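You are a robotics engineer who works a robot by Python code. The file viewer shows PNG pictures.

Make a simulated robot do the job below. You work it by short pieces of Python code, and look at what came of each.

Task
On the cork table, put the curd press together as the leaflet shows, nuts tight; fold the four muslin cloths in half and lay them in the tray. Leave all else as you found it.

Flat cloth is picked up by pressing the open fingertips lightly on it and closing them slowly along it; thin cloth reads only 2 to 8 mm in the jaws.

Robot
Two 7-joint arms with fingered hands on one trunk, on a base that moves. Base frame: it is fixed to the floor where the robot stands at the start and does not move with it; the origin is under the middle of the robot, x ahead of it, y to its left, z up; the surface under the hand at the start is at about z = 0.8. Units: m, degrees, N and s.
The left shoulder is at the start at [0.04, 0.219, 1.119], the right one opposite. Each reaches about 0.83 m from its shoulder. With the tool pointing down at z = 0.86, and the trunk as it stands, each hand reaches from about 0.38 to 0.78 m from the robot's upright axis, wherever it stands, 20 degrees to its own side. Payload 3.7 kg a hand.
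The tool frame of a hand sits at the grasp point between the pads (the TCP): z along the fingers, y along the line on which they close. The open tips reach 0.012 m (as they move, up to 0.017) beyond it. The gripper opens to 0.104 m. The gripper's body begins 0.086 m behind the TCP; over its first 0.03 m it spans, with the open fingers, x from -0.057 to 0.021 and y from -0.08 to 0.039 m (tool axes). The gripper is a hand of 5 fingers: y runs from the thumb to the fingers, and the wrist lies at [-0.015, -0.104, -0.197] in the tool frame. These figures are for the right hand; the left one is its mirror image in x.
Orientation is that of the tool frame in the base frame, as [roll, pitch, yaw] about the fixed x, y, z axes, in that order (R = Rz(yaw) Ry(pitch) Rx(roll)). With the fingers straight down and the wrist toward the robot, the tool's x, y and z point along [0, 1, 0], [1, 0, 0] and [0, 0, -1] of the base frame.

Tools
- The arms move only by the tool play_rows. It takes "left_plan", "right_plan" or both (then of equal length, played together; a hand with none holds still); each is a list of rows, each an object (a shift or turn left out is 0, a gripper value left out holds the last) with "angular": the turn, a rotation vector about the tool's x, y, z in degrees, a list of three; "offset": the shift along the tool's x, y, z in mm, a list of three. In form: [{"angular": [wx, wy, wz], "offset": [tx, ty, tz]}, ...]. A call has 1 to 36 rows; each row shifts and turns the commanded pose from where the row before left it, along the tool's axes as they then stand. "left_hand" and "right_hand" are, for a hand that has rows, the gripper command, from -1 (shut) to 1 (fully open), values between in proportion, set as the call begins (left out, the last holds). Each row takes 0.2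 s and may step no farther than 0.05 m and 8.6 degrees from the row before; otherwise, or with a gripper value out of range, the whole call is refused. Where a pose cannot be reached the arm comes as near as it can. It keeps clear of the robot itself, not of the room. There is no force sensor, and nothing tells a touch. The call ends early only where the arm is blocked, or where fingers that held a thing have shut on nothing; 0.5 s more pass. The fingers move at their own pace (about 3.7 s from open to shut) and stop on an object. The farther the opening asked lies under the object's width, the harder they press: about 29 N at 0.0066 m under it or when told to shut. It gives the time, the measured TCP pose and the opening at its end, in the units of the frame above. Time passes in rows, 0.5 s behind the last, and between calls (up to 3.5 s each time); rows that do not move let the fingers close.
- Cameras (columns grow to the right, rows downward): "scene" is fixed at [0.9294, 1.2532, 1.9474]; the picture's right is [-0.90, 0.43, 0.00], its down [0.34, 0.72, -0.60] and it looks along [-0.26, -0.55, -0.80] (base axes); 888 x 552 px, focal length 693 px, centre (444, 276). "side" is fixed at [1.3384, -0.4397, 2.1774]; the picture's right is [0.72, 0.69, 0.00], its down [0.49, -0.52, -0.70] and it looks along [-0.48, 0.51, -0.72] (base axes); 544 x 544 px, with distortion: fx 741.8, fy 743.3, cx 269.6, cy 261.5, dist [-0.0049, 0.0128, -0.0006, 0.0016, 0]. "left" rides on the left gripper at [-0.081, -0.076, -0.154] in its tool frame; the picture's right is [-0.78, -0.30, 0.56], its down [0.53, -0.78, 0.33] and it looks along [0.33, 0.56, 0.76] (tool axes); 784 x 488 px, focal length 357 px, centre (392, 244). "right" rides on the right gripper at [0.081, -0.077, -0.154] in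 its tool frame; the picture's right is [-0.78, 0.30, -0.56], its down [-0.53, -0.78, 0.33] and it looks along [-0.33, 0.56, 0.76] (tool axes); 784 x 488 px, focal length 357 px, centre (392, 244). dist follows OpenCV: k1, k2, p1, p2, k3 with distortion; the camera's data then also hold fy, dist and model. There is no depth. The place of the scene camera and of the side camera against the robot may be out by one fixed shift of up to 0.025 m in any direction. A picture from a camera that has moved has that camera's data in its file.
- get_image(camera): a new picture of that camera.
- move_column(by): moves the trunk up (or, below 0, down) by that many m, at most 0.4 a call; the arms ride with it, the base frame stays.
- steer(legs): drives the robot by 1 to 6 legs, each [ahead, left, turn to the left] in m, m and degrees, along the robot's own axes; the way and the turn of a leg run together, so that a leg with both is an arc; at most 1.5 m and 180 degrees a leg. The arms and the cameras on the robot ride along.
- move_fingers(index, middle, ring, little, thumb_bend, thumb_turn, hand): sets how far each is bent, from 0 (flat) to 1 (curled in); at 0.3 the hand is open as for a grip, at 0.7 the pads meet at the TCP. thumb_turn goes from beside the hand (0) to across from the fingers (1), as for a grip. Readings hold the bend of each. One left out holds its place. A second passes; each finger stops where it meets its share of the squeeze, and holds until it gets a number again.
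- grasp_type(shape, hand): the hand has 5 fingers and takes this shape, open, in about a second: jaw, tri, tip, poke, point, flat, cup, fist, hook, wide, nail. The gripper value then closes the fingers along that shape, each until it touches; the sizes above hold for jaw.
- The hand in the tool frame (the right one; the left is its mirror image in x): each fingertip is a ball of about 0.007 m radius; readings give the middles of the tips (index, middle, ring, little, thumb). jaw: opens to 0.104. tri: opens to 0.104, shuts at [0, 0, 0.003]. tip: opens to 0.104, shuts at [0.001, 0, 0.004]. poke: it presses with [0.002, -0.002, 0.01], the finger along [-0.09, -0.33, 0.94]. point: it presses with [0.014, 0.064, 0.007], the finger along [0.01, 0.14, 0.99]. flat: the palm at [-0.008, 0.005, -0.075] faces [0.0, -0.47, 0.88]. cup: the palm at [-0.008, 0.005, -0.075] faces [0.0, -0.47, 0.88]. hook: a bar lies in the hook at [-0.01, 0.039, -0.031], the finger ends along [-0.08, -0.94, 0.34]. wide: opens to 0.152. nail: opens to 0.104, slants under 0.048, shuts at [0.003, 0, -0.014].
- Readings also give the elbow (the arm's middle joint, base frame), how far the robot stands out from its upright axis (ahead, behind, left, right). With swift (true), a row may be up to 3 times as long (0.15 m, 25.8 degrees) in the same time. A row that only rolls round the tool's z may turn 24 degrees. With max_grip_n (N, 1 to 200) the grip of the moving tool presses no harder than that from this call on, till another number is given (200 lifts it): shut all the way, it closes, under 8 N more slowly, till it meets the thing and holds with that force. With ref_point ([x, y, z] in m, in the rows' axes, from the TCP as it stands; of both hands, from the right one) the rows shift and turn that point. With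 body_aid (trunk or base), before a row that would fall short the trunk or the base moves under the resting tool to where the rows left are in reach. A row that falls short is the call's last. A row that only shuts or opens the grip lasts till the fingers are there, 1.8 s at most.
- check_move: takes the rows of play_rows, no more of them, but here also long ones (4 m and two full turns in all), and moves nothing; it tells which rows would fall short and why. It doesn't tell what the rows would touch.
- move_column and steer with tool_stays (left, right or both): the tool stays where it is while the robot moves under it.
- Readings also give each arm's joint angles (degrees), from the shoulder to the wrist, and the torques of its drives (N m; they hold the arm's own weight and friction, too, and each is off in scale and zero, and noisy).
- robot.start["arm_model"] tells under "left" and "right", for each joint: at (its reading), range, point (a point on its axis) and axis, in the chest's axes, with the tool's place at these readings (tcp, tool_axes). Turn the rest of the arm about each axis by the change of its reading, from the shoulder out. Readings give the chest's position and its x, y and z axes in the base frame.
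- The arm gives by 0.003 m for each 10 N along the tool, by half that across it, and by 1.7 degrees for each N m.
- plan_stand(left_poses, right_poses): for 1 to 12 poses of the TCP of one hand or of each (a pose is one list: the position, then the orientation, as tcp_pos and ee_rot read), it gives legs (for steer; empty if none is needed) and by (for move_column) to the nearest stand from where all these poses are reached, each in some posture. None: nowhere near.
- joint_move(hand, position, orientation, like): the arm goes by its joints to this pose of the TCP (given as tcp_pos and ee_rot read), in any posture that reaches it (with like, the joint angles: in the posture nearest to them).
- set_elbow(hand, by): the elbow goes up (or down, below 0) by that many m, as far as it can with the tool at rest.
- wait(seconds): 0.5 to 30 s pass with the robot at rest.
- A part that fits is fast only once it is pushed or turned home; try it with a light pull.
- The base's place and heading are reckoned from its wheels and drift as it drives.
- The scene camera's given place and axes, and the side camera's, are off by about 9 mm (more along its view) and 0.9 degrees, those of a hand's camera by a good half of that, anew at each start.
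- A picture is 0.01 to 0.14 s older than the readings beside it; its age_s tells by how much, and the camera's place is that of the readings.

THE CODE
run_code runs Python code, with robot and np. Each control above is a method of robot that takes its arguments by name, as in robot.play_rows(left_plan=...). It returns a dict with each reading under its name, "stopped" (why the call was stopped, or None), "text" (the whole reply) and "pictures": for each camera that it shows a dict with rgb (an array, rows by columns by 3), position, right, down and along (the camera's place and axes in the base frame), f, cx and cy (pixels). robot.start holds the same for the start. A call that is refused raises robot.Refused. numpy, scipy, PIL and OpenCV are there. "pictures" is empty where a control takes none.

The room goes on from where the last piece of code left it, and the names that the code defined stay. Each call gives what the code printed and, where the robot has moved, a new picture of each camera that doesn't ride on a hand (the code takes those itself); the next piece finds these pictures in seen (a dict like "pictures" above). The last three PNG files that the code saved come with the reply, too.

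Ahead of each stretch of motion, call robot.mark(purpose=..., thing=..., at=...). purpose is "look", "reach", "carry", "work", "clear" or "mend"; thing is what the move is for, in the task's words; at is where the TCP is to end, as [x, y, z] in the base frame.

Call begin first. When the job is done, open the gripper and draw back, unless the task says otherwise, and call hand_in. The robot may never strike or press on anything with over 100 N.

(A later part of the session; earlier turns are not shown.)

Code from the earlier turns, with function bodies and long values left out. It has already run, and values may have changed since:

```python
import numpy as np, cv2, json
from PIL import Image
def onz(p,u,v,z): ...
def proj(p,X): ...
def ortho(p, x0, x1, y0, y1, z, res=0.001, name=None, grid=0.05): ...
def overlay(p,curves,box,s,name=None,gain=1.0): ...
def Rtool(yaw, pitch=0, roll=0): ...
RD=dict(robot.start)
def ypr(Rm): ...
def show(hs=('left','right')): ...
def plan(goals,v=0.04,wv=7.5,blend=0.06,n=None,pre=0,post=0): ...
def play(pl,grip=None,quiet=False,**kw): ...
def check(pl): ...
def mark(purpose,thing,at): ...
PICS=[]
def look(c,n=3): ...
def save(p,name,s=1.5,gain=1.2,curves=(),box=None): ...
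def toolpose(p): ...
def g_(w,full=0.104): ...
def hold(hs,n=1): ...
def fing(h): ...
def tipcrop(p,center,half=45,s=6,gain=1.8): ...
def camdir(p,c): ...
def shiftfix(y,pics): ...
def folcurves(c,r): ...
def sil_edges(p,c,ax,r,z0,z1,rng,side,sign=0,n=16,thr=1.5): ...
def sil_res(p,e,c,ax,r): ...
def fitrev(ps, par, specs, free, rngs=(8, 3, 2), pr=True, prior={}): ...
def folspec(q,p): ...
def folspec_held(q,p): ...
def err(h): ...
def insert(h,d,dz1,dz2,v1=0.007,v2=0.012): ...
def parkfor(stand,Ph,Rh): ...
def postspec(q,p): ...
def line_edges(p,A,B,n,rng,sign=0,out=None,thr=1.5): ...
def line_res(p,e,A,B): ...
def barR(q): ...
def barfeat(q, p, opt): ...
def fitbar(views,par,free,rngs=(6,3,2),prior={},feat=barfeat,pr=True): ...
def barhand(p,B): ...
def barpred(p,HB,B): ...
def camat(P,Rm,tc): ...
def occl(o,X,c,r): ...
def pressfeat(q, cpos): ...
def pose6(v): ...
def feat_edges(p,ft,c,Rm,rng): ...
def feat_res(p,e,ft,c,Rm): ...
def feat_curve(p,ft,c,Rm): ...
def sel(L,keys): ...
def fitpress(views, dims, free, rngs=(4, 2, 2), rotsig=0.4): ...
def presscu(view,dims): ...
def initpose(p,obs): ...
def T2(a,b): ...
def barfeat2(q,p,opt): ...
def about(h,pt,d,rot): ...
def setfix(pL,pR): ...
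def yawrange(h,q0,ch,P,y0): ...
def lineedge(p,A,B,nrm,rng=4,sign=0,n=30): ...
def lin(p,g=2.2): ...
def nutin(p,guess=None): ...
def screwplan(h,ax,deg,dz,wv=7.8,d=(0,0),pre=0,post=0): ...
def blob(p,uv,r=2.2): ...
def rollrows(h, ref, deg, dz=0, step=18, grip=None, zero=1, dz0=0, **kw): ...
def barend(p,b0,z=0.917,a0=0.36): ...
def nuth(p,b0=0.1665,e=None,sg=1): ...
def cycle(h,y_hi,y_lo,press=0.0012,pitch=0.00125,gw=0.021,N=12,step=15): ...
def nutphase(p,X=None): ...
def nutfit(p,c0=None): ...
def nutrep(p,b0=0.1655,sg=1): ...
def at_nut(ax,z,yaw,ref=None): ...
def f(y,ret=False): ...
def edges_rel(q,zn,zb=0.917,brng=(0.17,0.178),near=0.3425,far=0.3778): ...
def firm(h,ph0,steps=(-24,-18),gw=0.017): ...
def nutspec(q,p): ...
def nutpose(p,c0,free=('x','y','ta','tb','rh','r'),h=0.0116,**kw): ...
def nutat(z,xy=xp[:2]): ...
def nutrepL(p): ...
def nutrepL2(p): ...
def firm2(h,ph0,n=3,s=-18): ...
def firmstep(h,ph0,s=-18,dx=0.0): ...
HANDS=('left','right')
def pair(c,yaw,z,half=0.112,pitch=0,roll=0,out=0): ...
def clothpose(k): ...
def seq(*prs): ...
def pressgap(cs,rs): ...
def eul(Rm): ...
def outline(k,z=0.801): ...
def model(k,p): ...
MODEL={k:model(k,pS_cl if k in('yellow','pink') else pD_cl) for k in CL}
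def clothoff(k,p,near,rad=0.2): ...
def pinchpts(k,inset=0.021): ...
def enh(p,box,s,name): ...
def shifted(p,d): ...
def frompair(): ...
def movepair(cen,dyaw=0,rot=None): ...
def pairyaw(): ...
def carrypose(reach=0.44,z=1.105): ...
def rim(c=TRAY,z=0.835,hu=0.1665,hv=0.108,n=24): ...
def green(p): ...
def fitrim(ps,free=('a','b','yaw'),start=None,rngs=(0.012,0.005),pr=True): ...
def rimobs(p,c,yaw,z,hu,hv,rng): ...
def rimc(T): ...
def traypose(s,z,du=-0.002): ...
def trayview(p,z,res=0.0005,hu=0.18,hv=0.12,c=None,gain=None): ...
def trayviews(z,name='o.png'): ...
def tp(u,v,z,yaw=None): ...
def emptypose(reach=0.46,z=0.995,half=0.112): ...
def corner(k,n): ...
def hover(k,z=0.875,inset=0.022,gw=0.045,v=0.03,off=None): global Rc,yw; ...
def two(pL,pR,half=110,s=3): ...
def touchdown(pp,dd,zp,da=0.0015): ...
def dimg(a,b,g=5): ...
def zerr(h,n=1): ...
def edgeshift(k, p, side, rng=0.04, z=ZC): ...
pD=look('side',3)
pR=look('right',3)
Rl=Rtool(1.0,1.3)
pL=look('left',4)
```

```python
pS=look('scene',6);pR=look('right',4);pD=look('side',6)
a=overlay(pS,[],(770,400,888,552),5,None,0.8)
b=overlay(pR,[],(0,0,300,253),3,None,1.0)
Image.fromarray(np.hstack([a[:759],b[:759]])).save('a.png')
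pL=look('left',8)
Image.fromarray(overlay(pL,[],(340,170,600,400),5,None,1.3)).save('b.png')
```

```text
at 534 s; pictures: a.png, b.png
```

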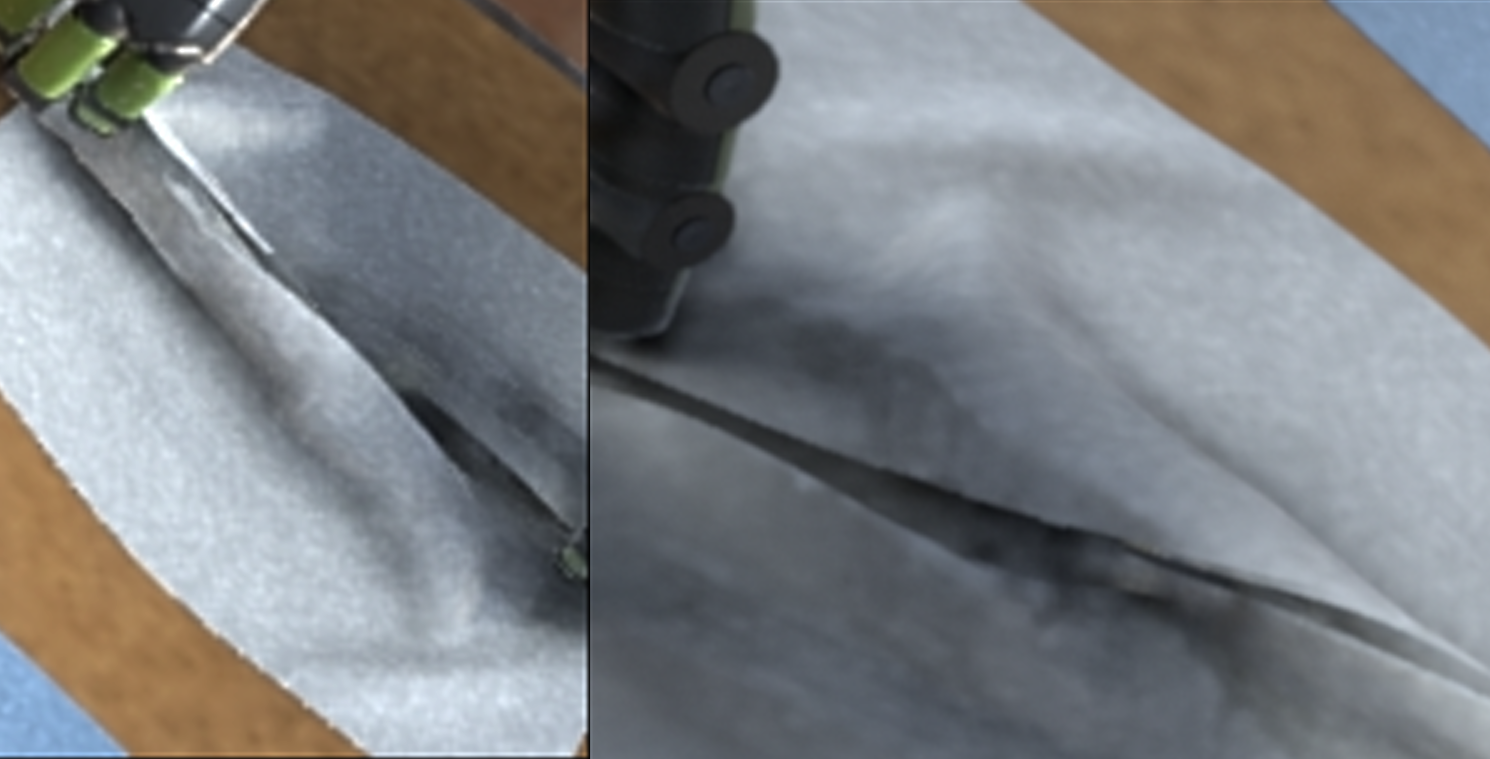

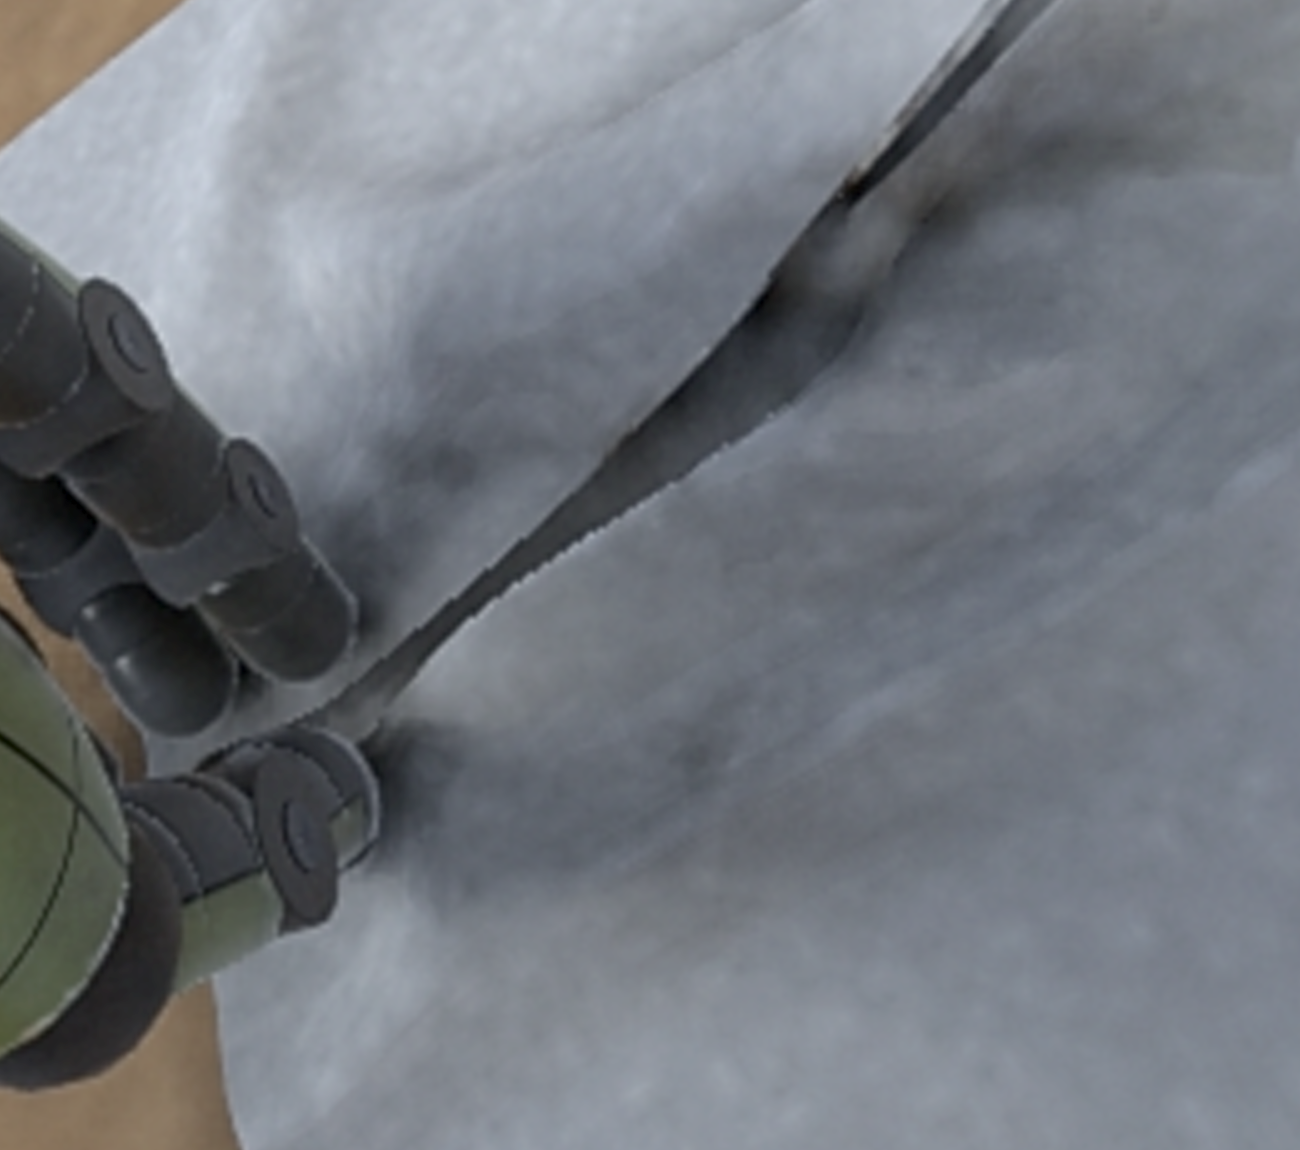

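```python
def curvetri(pa,ua,pb,ub):
    ub=np.array(ub,float); t=np.r_[0,np.cumsum(np.linalg.norm(np.diff(ub,axis=0),axis=1))]; s=np.linspace(0,t[-1],400); cb=np.c_[np.interp(s,t,ub[:,0]),np.interp(s,t,ub[:,1])]
    for u,v in ua:
        zs=np.arange(0.79,0.86,0.0003); X=np.array([onz(pa,u,v,z) for z in zs]); q=proj(pb,X); d=np.linalg.norm(q[:,None]-cb[None],axis=2).min(1); i=d.argmin(); print(X[i].round(4),d[i].round(2))
Lc=lambda x,y:(340+x/5,170+y/5); Sc=lambda x,y:(770+x/5,400+y/5)
print('far flap'); curvetri(pL,[Lc(330,703),Lc(450,605),Lc(600,465),Lc(775,275),Lc(850,185)],pS,[Sc(300,300),Sc(395,390),Sc(445,455),Sc(500,510),Sc(565,555)])
print('near bump'); curvetri(pL,[Lc(430,655),Lc(510,585),Lc(650,495),Lc(790,405)],pS,[Sc(400,388),Sc(440,410),Sc(500,465),Sc(560,525)])
Rc_=lambda x,y:((x-590)/3,y/3)
print('far flap LR'); curvetri(pL,[Lc(450,605),Lc(600,465),Lc(775,275),Lc(850,185)],pR,[Rc_(590,350),Rc_(780,430),Rc_(890,470),Rc_(1060,525),Rc_(1125,545),Rc_(1300,590)])
print(pL['position'],pR['position'],pS['position'])
print([ (np.round(e[0],3),np.round(e[-1],3)) for e in MODEL['white']])
```

```text
far flap
[0.4091 1.1623 0.799 ] 3.78
[0.4128 1.1447 0.7981] 0.07
[0.4156 1.121  0.8032] 0.08
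[0.4171 1.0943 0.8155] 0.09
[0.4185 1.0839 0.82  ] 0.06
near bump
[0.4063 1.1471 0.8029] 0.08
[0.407  1.1343 0.8065] 0.04
[0.4067 1.1162 0.8089] 0.05
[0.4073 1.0998 0.8095] 0.06
far flap LR
[0.3906 1.1278 0.8413] 0.05
[0.3884 1.1081 0.853 ] 0.09
[0.3905 1.0896 0.8599] 1.69
[0.3935 1.0823 0.8599] 3.09
[0.32493521 1.07804111 0.96903322] [0.32881959 1.03913805 0.9960496 ] [1.21241005 0.95703631 1.93121605]
[(array([0.278, 0.939, 0.801]), array([0.273, 1.195, 0.801])), (array([0.274, 1.197, 0.801]), array([0.537, 1.201, 0.801])), (array([0.537, 1.2  , 0.801]), array([0.543, 0.942, 0.801])), (array([0.542, 0.94 , 0.801]), array([0.28 , 0.936, 0.801]))]
at 534 s; pictures: none, as the robot has not moved
```

```python
for p in PICS:
    if p['cam'] in HANDS and p['rd']['clock']>380:
        h=p['cam']; P,Rm=toolpose(p)
        print(p['id'],h[0],p['rd']['clock'],P.round(4),ypr(Rm).round(1),p['rd'][h+'_grip_width'])
```

```text
152 r 381.3 [0.356  0.5498 0.9312] [159.9   0.2   0. ] 0.0392
153 r 385.2 [0.3537 0.5545 0.9303] [-25.3  -0.1  -0.2] 0.0234
154 r 388.8 [0.3567 0.5505 0.9298] [ 1.602e+02 -1.000e-01  1.000e-01] 0.04
155 r 392.8 [0.3542 0.5543 0.9295] [-25.3   0.1  -0. ] 0.0238
156 r 396.4 [0.3566 0.55   0.9299] [1.597e+02 1.000e-01 0.000e+00] 0.0414
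157 r 398.7 [0.3538 0.5497 0.9293] [ 1.147e+02 -1.000e-01  6.000e-01] 0.0223
158 r 399.8 [0.3527 0.5503 0.9295] [97.1 -0.   0.6] 0.0184
159 r 400.7 [0.3507 0.5516 0.9295] [79.3 -0.3  0.5] 0.0194
160 r 401.7 [0.3504 0.5529 0.9299] [61.6  0.1  0.5] 0.0198
161 r 402.9 [0.3498 0.5574 0.9301] [43.1  0.3  0.7] 0.0187
162 r 404.0 [0.3524 0.5577 0.9317] [25.3 -0.   0.7] 0.0187
163 r 408.5 [0.3557 0.5496 0.9308] [ 1.401e+02 -0.000e+00  1.000e-01] 0.0432
164 r 410.5 [0.3521 0.5487 0.9303] [116.4  -0.    0.2] 0.0205
165 r 411.6 [0.3496 0.5493 0.9302] [98.9 -0.1  0.3] 0.0212
168 l 411.6 [0.2366 1.1441 1.0192] [ 2.9  0.2 -0.1] 0.1235
169 r 421.3 [0.4032 0.6583 0.8944] [-2.7  0.1 -0.1] 0.0594
170 l 421.3 [0.4139 0.8821 0.8951] [-2.7  0.   0.1] 0.095
171 r 429.2 [0.3975 0.6552 0.8108] [-3.1  0.1 -0.2] 0.0598
172 l 429.2 [0.4116 0.8801 0.8114] [-2.9 -0.1 -0.1] 0.0594
173 r 433.8 [0.3981 0.6549 0.8092] [-3.1  0.2 -0.2] 0.0248
174 l 433.8 [0.4132 0.8797 0.8124] [-2.9  0.3 -0.2] 0.0079
175 r 433.8 [0.3981 0.6549 0.8093] [-3.1  0.2 -0.2] 0.0248
176 l 433.8 [0.4132 0.8797 0.8124] [-2.9  0.3 -0.2] 0.0079
179 r 436.7 [0.3995 0.6552 0.811 ] [-3.1  0.5 -0.2] 0.0
180 l 436.7 [0.4126 0.8804 0.8106] [-2.8  0.1 -0.2] 0.0
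181 r 439.4 [0.3971 0.6564 0.8404] [-3.1  0.2 -0.2] 0.0
182 l 439.4 [0.4127 0.8804 0.8417] [-2.8  0.2 -0.2] 0.0
185 r 439.4 [0.3971 0.6564 0.8404] [-3.1  0.2 -0.2] 0.0
186 l 439.4 [0.4127 0.8804 0.8417] [-2.8  0.2 -0.2] 0.0
187 r 445.0 [0.4032 0.6607 0.8108] [-3.   0.2 -0.2] 0.0691
188 l 445.0 [0.3962 0.8724 0.8119] [-2.9  0.1 -0.2] 0.067
189 r 446.5 [0.4032 0.6603 0.8107] [-3.1  0.2 -0.2] 0.0234
190 l 446.5 [0.3961 0.8725 0.8121] [-2.8  0.2 -0.2] 0.0306
191 r 449.0 [0.4037 0.6606 0.8121] [-3.1  0.2 -0.2] 0.0043
192 l 449.0 [0.3966 0.8723 0.8133] [-2.9  0.2 -0.2] 0.0
193 r 450.9 [0.4028 0.6607 0.8429] [-3.1  0.2 -0.2] 0.004
194 l 450.9 [0.3964 0.8726 0.8438] [-2.8  0.2 -0.3] 0.0
197 r 453.3 [0.4026 0.6727 0.9771] [-3.  -0.1 -0. ] 0.004
198 l 453.3 [0.3962 0.885  0.9784] [-2.6 -0.2 -0.2] 0.0
201 r 468.1 [ 0.8474 -0.0209  1.1039] [92.2 -0.  -0.1] 0.0036
202 l 468.1 [ 0.6358 -0.0473  1.1051] [92.1  0.1 -0.2] 0.0
205 r 472.4 [0.8493 0.0227 0.8963] [91.5 -0.1 -0.2] 0.0036
206 l 472.4 [ 0.6381 -0.0019  0.8966] [91.3  0.3 -0.1] 0.0
209 r 474.9 [0.8391 0.1086 0.8253] [91.6  0.1  0. ] 0.0036
210 l 474.9 [0.6281 0.0843 0.8257] [91.3  0.2 -0. ] 0.0
211 r 478.0 [0.8425 0.0827 0.9487] [91.4  0.1  0. ] 0.0238
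212 l 478.0 [0.6315 0.057  0.9494] [91.5  0.2 -0.2] 0.0248
215 r 480.3 [0.8126 0.05   0.8151] [96.4 -0.3 -0. ] 0.0238
216 r 481.6 [0.8145 0.0366 0.8152] [96.3 -0.3  0. ] 0.0238
217 l 481.6 [0.6314 0.0573 0.9494] [91.5  0.2 -0.2] 0.0248
218 l 483.9 [ 0.6224 -0.0298  0.994 ] [96.6  0.1 -0.2] 0.0504
219 r 483.9 [ 0.8443 -0.0023  0.9945] [96.6 -0.  -0.2] 0.049
222 l 497.4 [0.4841 1.1777 0.9943] [-2.6 -0.1  0.2] 0.0504
223 r 497.4 [0.4728 0.9549 0.994 ] [-2.4 -0.1  0.1] 0.049
225 r 499.3 [0.4108 0.9558 0.875 ] [ 1.1  0.1 -0.3] 0.045
226 l 499.3 [0.4064 1.1729 0.8747] [ 1.2  0.1 -0. ] 0.0454
227 r 501.1 [0.4076 0.9557 0.8107] [ 1.2 -0.1  0.1] 0.045
228 l 501.1 [0.4071 1.174  0.8115] [1.  0.1 0.1] 0.0454
229 r 502.4 [0.4077 0.956  0.8111] [ 1.2 -0.   0.2] 0.0158
230 l 502.4 [0.407  1.174  0.8118] [1.  0.1 0.1] 0.0191
231 r 504.1 [0.4085 0.9559 0.8103] [1.2 0.1 0.1] 0.0486
232 l 504.1 [0.4069 1.1736 0.8103] [1.  0.1 0.1] 0.0493
233 r 505.4 [0.4081 0.9556 0.8097] [ 1.2 -0.   0.1] 0.0162
234 l 505.4 [0.4072 1.1735 0.8102] [1.  0.1 0.1] 0.018
235 r 509.8 [0.4084 0.9557 0.8463] [ 1.2 -0.   0.2] 0.0
236 l 509.8 [0.4067 1.1729 0.8478] [1.1 0.1 0. ] 0.0
239 r 513.5 [0.4126 0.9564 0.8103] [1.2 0.1 0.1] 0.0598
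240 l 513.5 [0.3992 1.1714 0.8105] [1.  0.2 0.1] 0.0587
241 r 515.4 [0.4125 0.9568 0.81  ] [ 1.2 -0.   0.1] 0.009
242 l 515.4 [0.3992 1.1713 0.8107] [1.  0.2 0.1] 0.009
243 r 518.8 [0.4124 0.9569 0.8101] [ 1.2 -0.   0.1] 0.0032
244 l 518.8 [0.4005 1.1717 0.8115] [1.  0.3 0.2] 0.0
245 r 520.5 [0.4126 0.9562 0.8389] [ 1.2 -0.   0.2] 0.0032
246 l 520.5 [0.3997 1.1715 0.8387] [1.  0.1 0. ] 0.0
248 l 520.5 [0.3997 1.1715 0.8387] [1.  0.1 0. ] 0.0
249 r 520.5 [0.4126 0.9562 0.8389] [ 1.2 -0.   0.2] 0.0032
252 l 523.5 [0.405  1.1629 0.8106] [1.  0.2 0. ] 0.0436
253 l 526.4 [0.4331 1.1631 0.8098] [1.1 0.9 0.2] 0.1001
254 l 528.7 [0.4549 1.164  0.8115] [ 1.1 -1.1  0.2] 0.1001
256 r 528.7 [0.4125 0.9567 0.8391] [ 1.2 -0.   0.2] 0.0032
257 l 530.8 [0.4093 1.166  0.8096] [1.1 0.9 0.1] 0.0806
258 l 534.0 [0.4098 1.1658 0.8099] [1.  1.5 0. ] 0.0086
260 r 534.0 [0.4125 0.9566 0.839 ] [ 1.2 -0.   0.2] 0.0032
262 l 534.0 [0.4098 1.1658 0.8099] [1.  1.5 0. ] 0.0086
at 534 s; pictures: none, as the robot has not moved
```

```python
def tc(i,half=95,s=2):
    p=PICS[i]; t=tipcrop(p,(420,305) if p['cam']=='left' else (364,305),half,s,1.3); cv2.putText(t,str(i),(150,370),0,0.8,(255,0,0),2); return t
Image.fromarray(np.vstack([np.hstack([tc(i) for i in r]) for r in ([187,189,191,193],[188,190,192,194])])).save('a.png')
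Image.fromarray(np.vstack([np.hstack([tc(i) for i in r]) for r in ([233,239,241,243],[234,240,242,244])])).save('b.png')
for i in (187,188,189,190,191,192,239,240,241,242,243,244):
    p=PICS[i];h=p['cam']; P,Rm=toolpose(p); T=np.array(p['rd'][h+'_fingertips']); print(i,h[0],'tip z',(P+T@Rm.T)[[0,1,2,4],2].round(4),'y',T[[0,1,4],1])
```

```text
187 r tip z [0.8069 0.8073 0.8114 0.8073] y [ 0.0407  0.0409 -0.0422]
188 l tip z [0.8084 0.8078 0.8119 0.8089] y [ 0.0408  0.0404 -0.0412]
189 r tip z [0.8079 0.8075 0.8112 0.8098] y [ 0.0149  0.0166 -0.0129]
190 l tip z [0.8085 0.8082 0.8122 0.8085] y [ 0.0218  0.0225 -0.0235]
191 r tip z [0.8087 0.8087 0.8114 0.8112] y [ 0.0082  0.0063 -0.0051]
192 l tip z [0.808  0.8081 0.8134 0.8088] y [ 0.0034  0.0026 -0.0092]
239 r tip z [0.8067 0.8061 0.8102 0.8065] y [ 0.036   0.036  -0.0383]
240 l tip z [0.807  0.8066 0.8091 0.8074] y [ 0.0364  0.0371 -0.0374]
241 r tip z [0.807  0.807  0.8092 0.8099] y [ 0.008   0.0088 -0.0062]
242 l tip z [0.8084 0.8072 0.8113 0.8096] y [ 0.0065  0.0093 -0.0046]
243 r tip z [0.8056 0.807  0.8086 0.8081] y [ 0.0065  0.0064 -0.0065]
244 l tip z [0.8083 0.8066 0.8113 0.8076] y [-0.0001  0.0024 -0.0079]
at 534 s; pictures: a.png, b.png
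```

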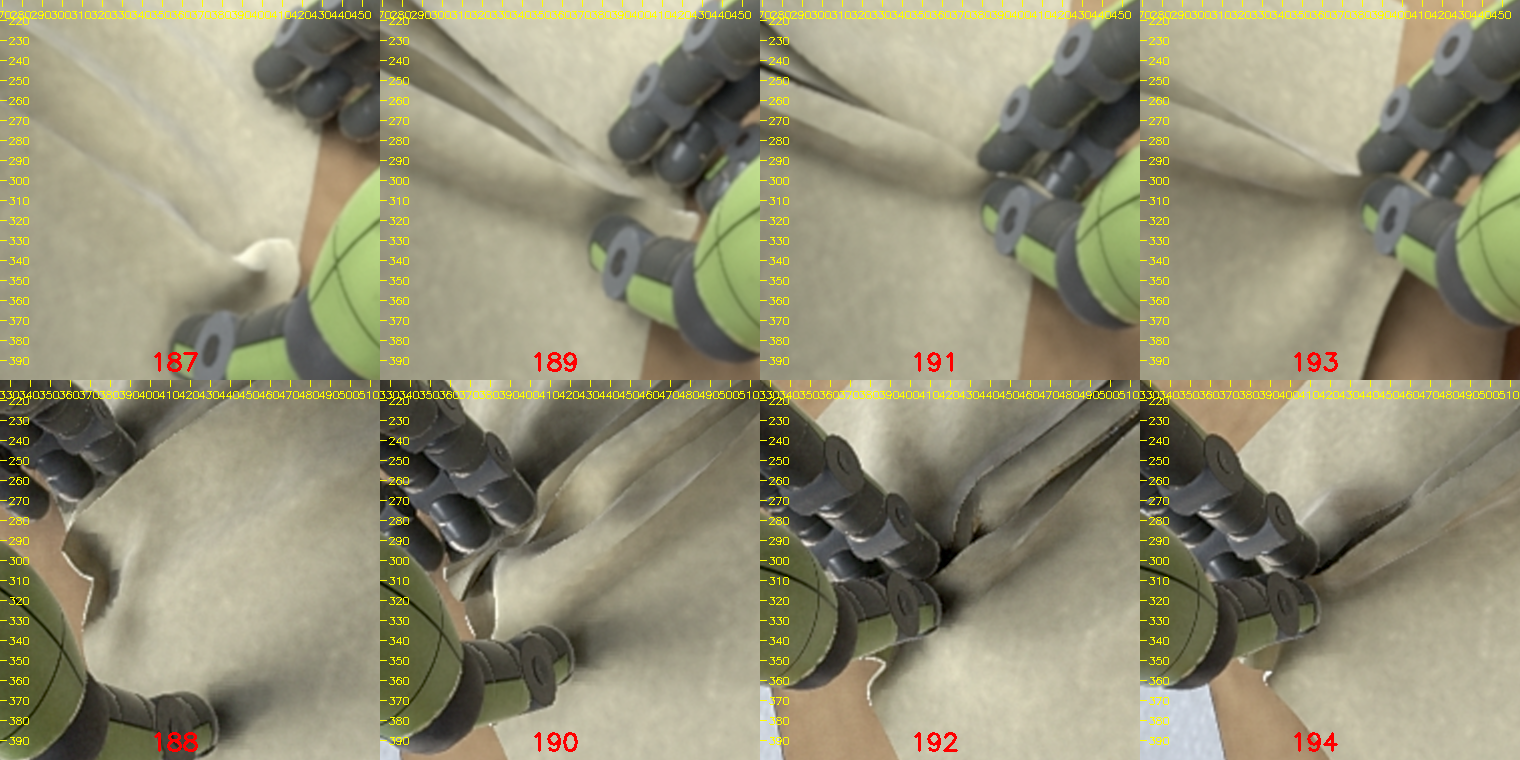

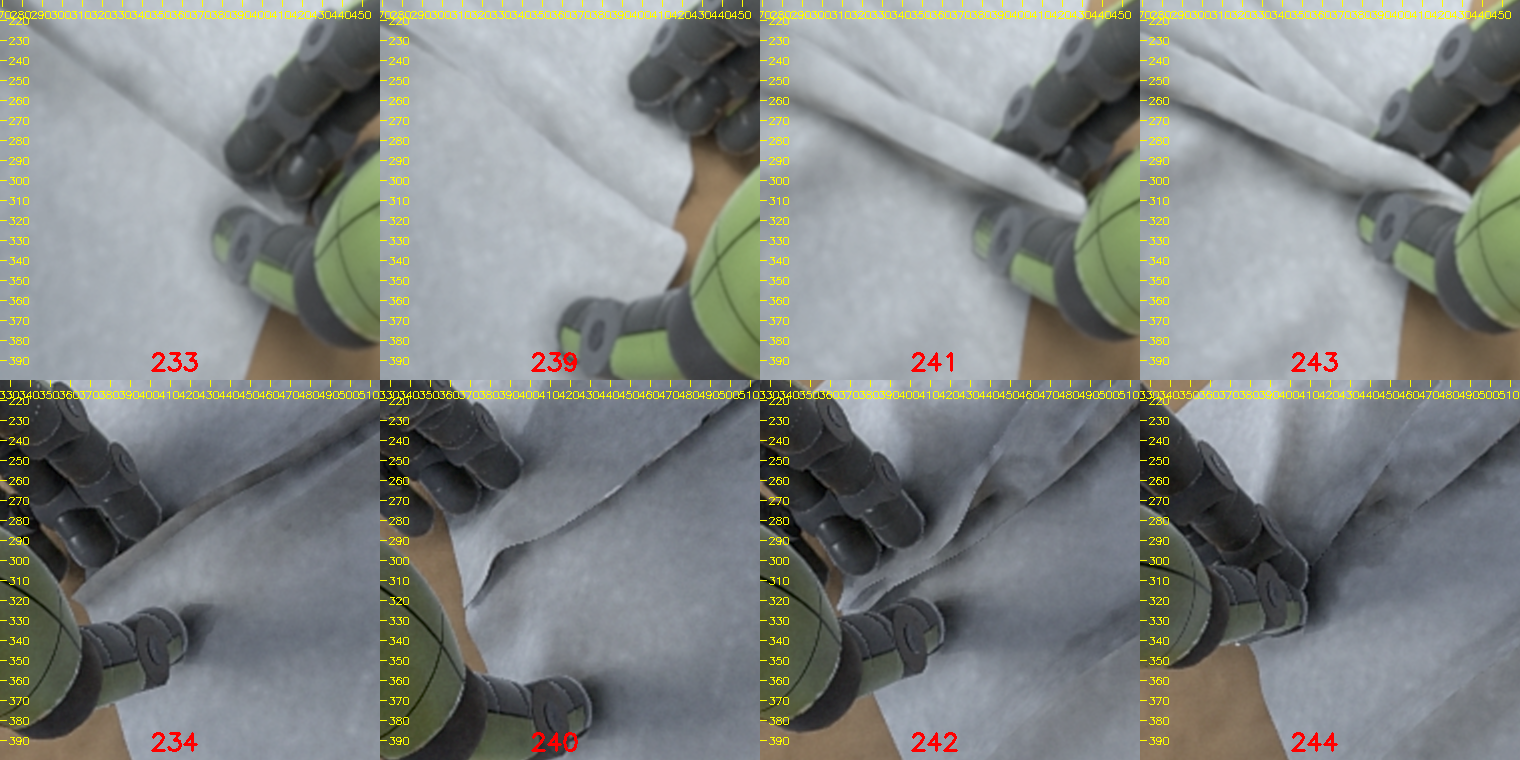

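```python
mark('mend','white muslin cloth',[0.427,1.166,0.8087])
play(plan({'left':[([0.427,1.166,0.8087],Rtool(1.0,0.5))]},n=8),grip={'left':g_(0.046)},max_grip_n=200)
fing('left')
def lookL():
    global pL
    pL=look('left',4)
    Image.fromarray(np.hstack([save(pL,None,1.0),cv2.resize(tipcrop(pL,(420,305),110,3,1.3),(488,488)),cv2.resize(ortho(pL,0.24,0.58,0.98,1.26,0.803,0.0007),(402,488))])).save('a.png')
lookL()
```

```text
left [0.4265 1.1663 0.8095] [1.  0.7 0.1] err mm [-0.5  0.3  0.8] w 0.0299 q [57.7, 36.0, -100.6, 116.3, 14.1, -80.4, 98.8] elb [0.302 1.461 1.085]
base [0.019 1.085] -2.5 chest z 1.2303 t 536.1
0.0299 [0.62, 0.59, 0.61, 0.61, 0.6, 1.0] [[-0.0054, 0.0184, 0.0026], [0.011, 0.0213, 0.0029], [0.0265, 0.0192, 0.0005], [0.0429, 0.0207, -0.0121], [-0.001, -0.0155, 0.0006]]
at 536 s; pictures: scene, side, a.png
```

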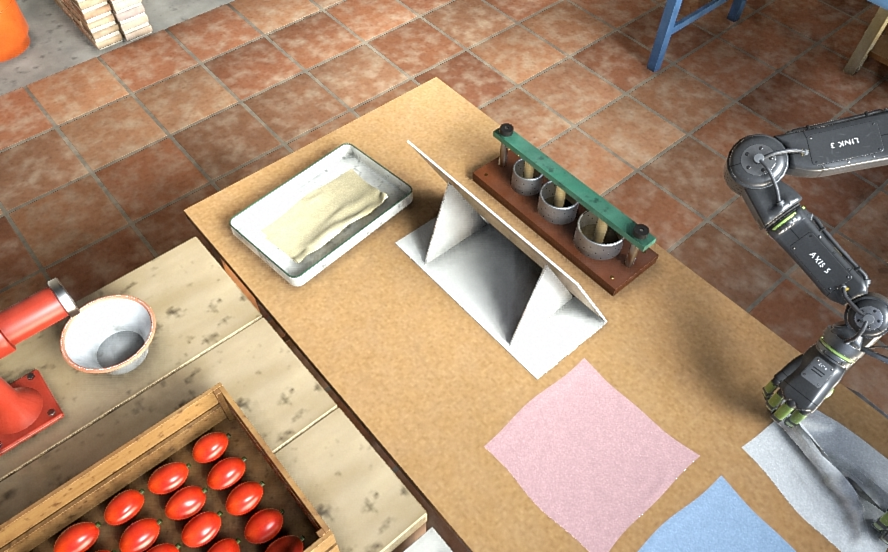

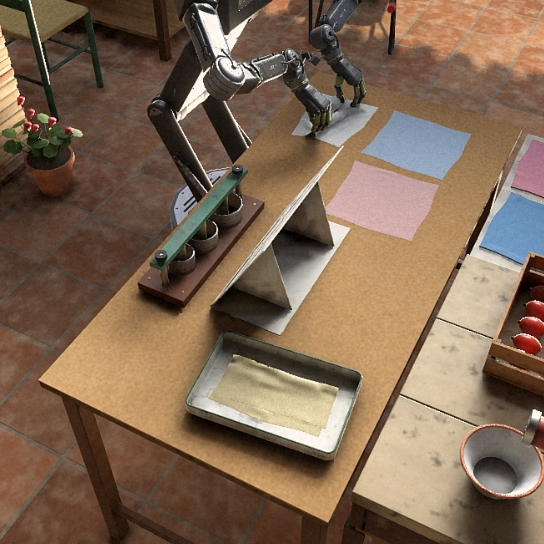

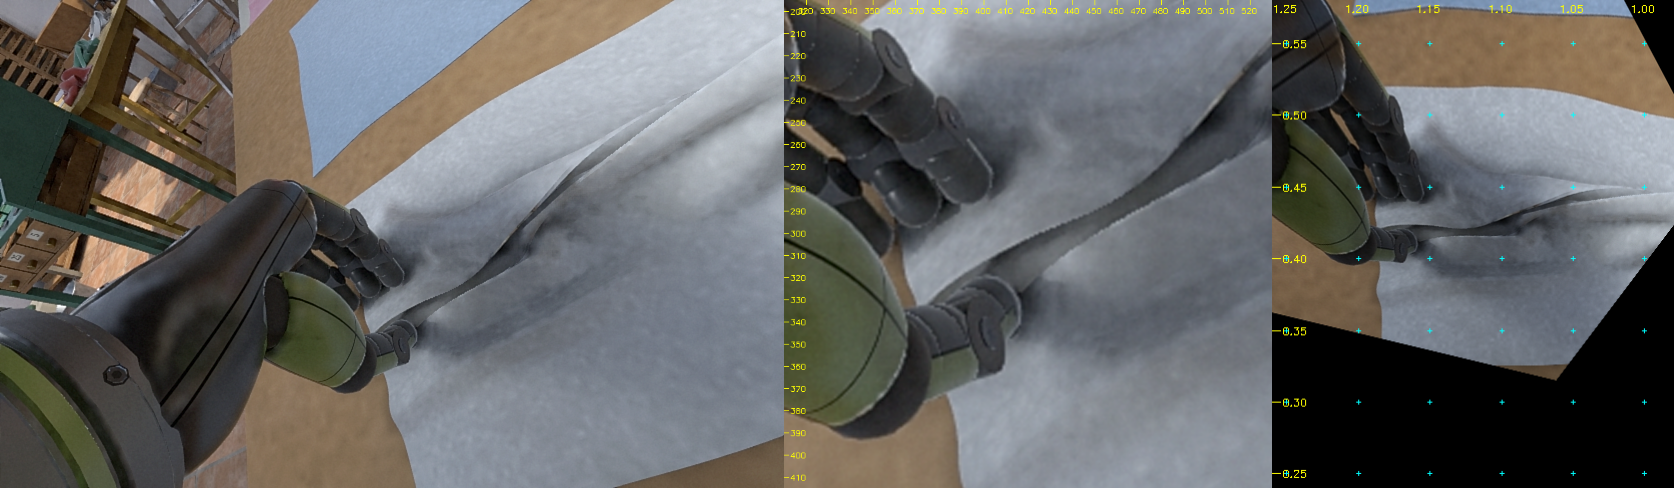

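```python
play(hold('left',6),grip={'left':g_(0.056)})
fing('left'); lookL()
```

```text
left [0.4271 1.1665 0.8096] [1.  0.7 0. ] err mm [0.1 0.5 0.9] w 0.0238 q [57.7, 36.1, -100.6, 116.2, 14.1, -80.3, 98.8] elb [0.302 1.462 1.085]
base [0.019 1.085] -2.5 chest z 1.2303 t 538.7
0.0238 [0.64, 0.62, 0.65, 0.66, 0.61, 1.0] [[-0.0061, 0.0156, 0.0031], [0.011, 0.0188, 0.0032], [0.0269, 0.0138, 0.0008], [0.043, 0.0142, -0.0126], [0.0003, -0.0159, 0.0022]]
at 539 s; pictures: scene, side, a.png
```

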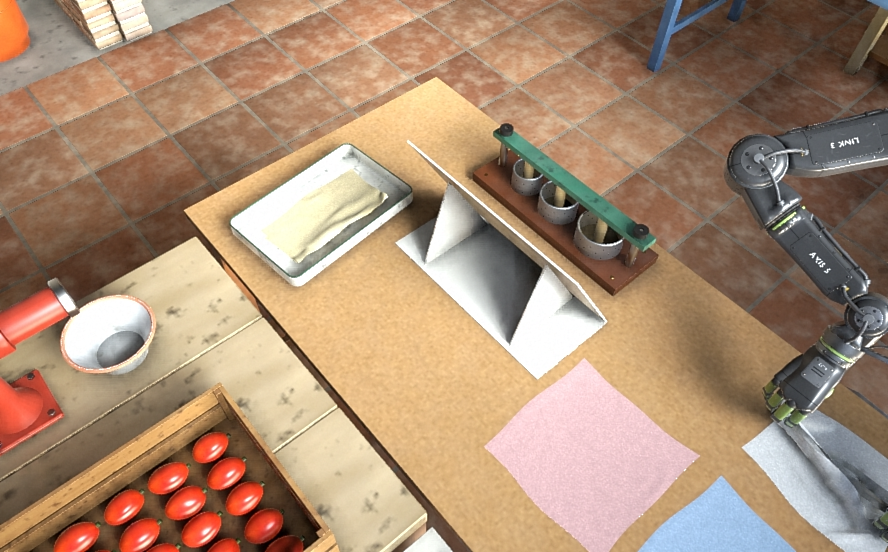

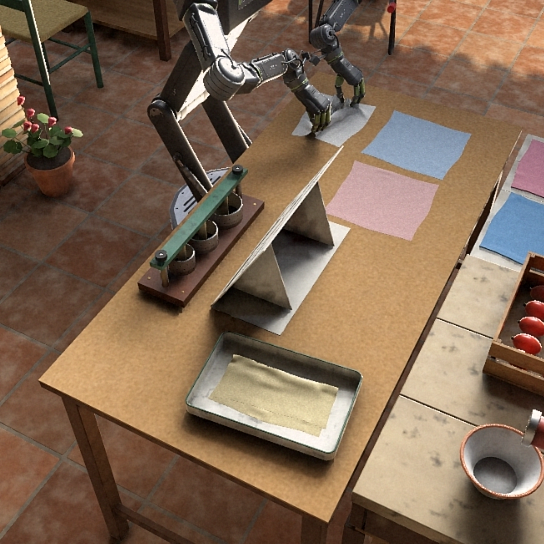

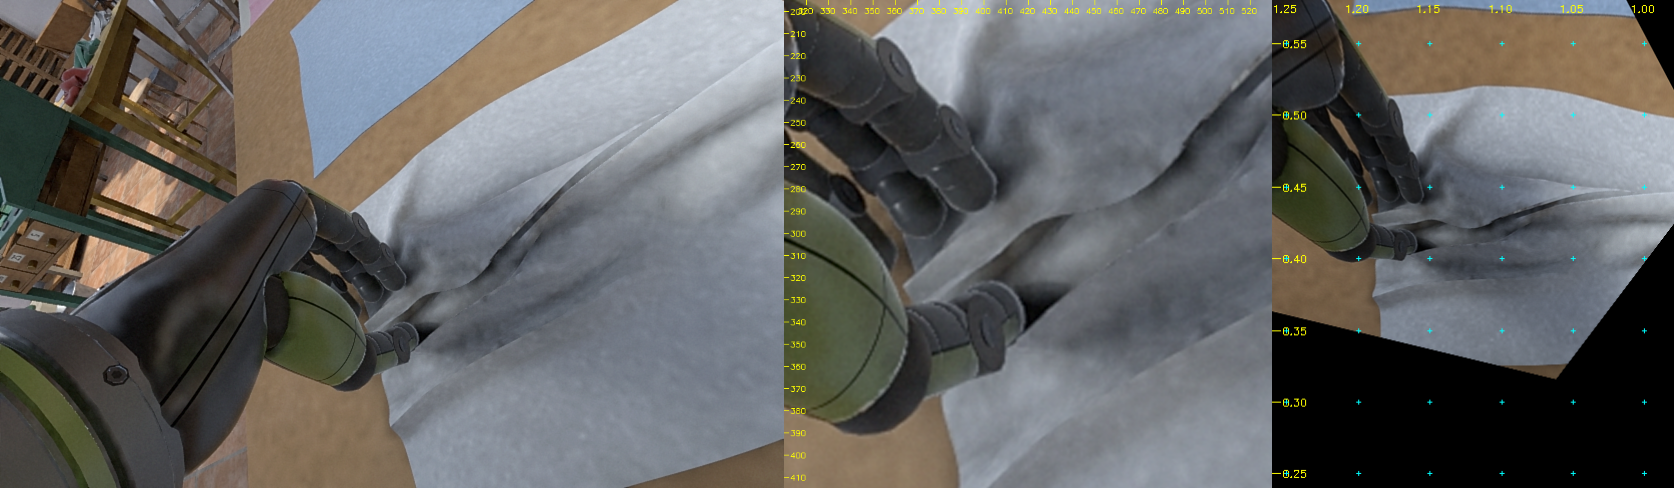

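```python
pL=look('left',8);pS=look('scene',6)
print(RD['left_grip_width'],RD['clock'])
Image.fromarray(np.hstack([overlay(pL,[],(340,230,520,400),5,None,1.4),overlay(pS,[],(788,410,888,552),6,None,0.9)[:850]])).save('b.png')
```

```text
0.0238 538.7
at 539 s; pictures: b.png
```

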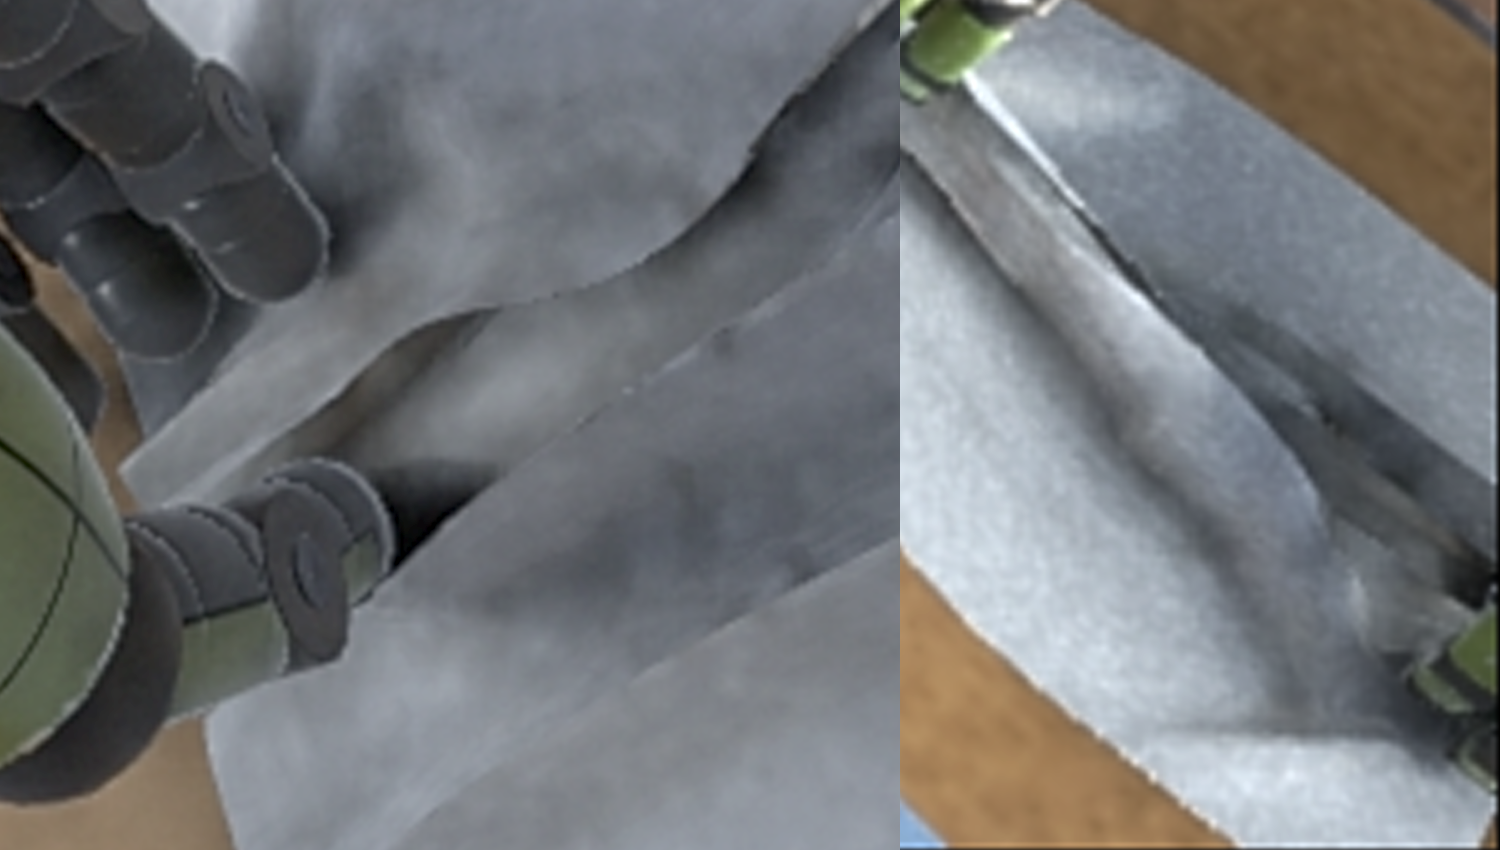

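```python
def attip(X,Rm,loc): return (np.array(X,float)-Rm@np.array(loc),Rm)
Rt=Rtool(1.0,-10); FL=[0,0.042,0.004]
mark('mend','white muslin cloth',attip([0.505,1.166,0.8055],Rt,FL)[0])
pl1=plan({'left':[([0.426,1.166,0.832],Rtool(1.0,-3)),attip([0.456,1.166,0.826],Rt,FL),attip([0.456,1.166,0.8055],Rt,FL)]},v=0.006,wv=2.5,blend=0.006)
print(len(pl1['left']),check(pl1)[:80])
play(pl1,grip={'left':g_(0.07)},max_grip_n=14); fing('left')
if abs(RD['left_grip_width']-0.07)<0.006 and 0.4<err('left')[2]<2.2:
    play(plan({'left':[attip([0.505,1.167,0.8055],Rt,FL)]},v=0.008))
fing('left'); lookL()
```

```text
12 every row is in reach
left fingertips at the last pose, as now bent (base frame)
left [0.4154 1.1659 0.818 ] [ 1.1 -9.9 -0.2] err mm [0.1 0.6 1.3] w 0.0698 q [60.8, 36.6, -97.2, 115.3, 29.9, -78.8, 92.9] elb [0.309 1.463 1.098]
base [0.019 1.085] -2.5 chest z 1.2302 t 541.7
0.0698 [0.43, 0.43, 0.43, 0.45, 0.43, 0.99] [[-0.0064, 0.0425, 0.0042], [0.011, 0.0421, 0.004], [0.0283, 0.0422, 0.0009], [0.0415, 0.042, -0.0111], [0.0004, -0.0428, 0.0023]]
left [0.4637 1.166  0.8181] [ 1.  -9.8 -0.3] err mm [-0.6 -0.3  1.4] w 0.0702 q [62.5, 34.8, -94.7, 106.2, 34.1, -73.8, 86.5] elb [0.316 1.455 1.104]
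base [0.019 1.085] -2.5 chest z 1.2302 t 543.9
0.0702 [0.42, 0.43, 0.43, 0.44, 0.43, 0.99] [[-0.0063, 0.0441, 0.0042], [0.011, 0.0421, 0.004], [0.0283, 0.0422, 0.0009], [0.0415, 0.042, -0.0111], [0.0004, -0.0428, 0.0023]]
at 544 s; pictures: scene, side, a.png
```

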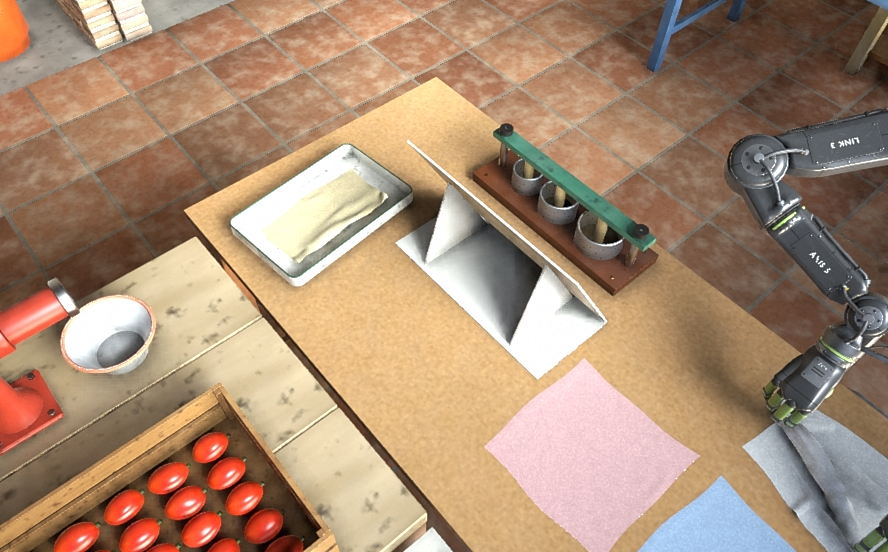

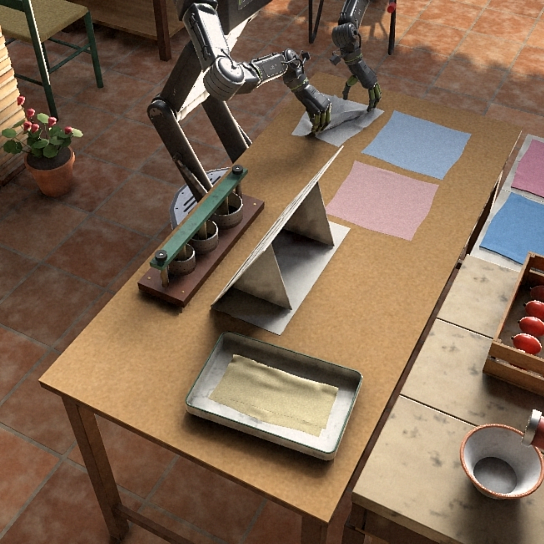

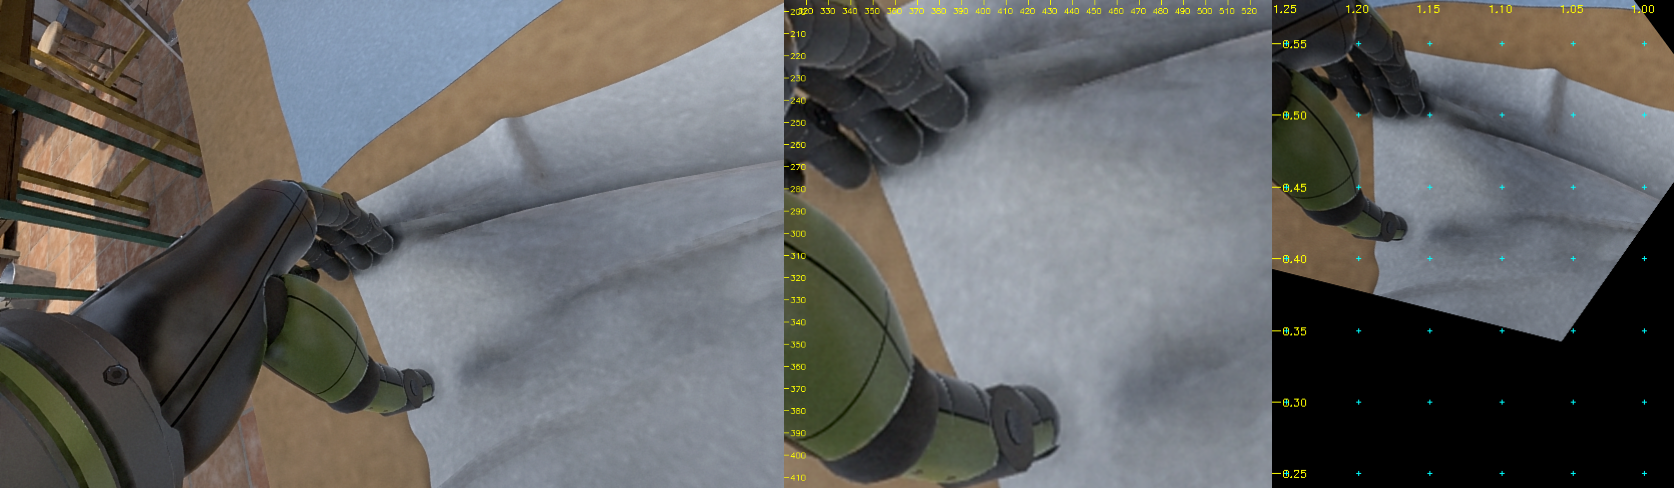

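```python
show()
pL=look('left',4);pD=look('side',6);pR=look('right',3);pS=look('scene',3)
Image.fromarray(np.hstack([save(pL,None,1.0),save(pR,None,1.0)])).save('a.png')
Image.fromarray(np.hstack([ortho(pL,0.24,0.60,0.88,1.26,0.803,0.0007),ortho(pR,0.24,0.60,0.88,1.26,0.803,0.0007),ortho(pD,0.24,0.60,0.88,1.26,0.803,0.0007)])).save('b.png')
```

```text
left [0.4637 1.166  0.8181] [ 1.  -9.8 -0.3] err mm [-0.6 -0.3  1.4] w 0.0702 q [62.5, 34.8, -94.7, 106.2, 34.1, -73.8, 86.5] elb [0.316 1.455 1.104]
right [0.4126 0.9567 0.839 ] [ 1.2 -0.   0.2] err mm [-0.   0.2  0.1] w 0.0032 q [66.2, 40.7, -105.4, 121.9, 18.8, -74.5, 94.8] elb [0.268 0.661 1.124]
base [0.019 1.085] -2.5 chest z 1.2302 t 543.9
at 544 s; pictures: a.png, b.png
```

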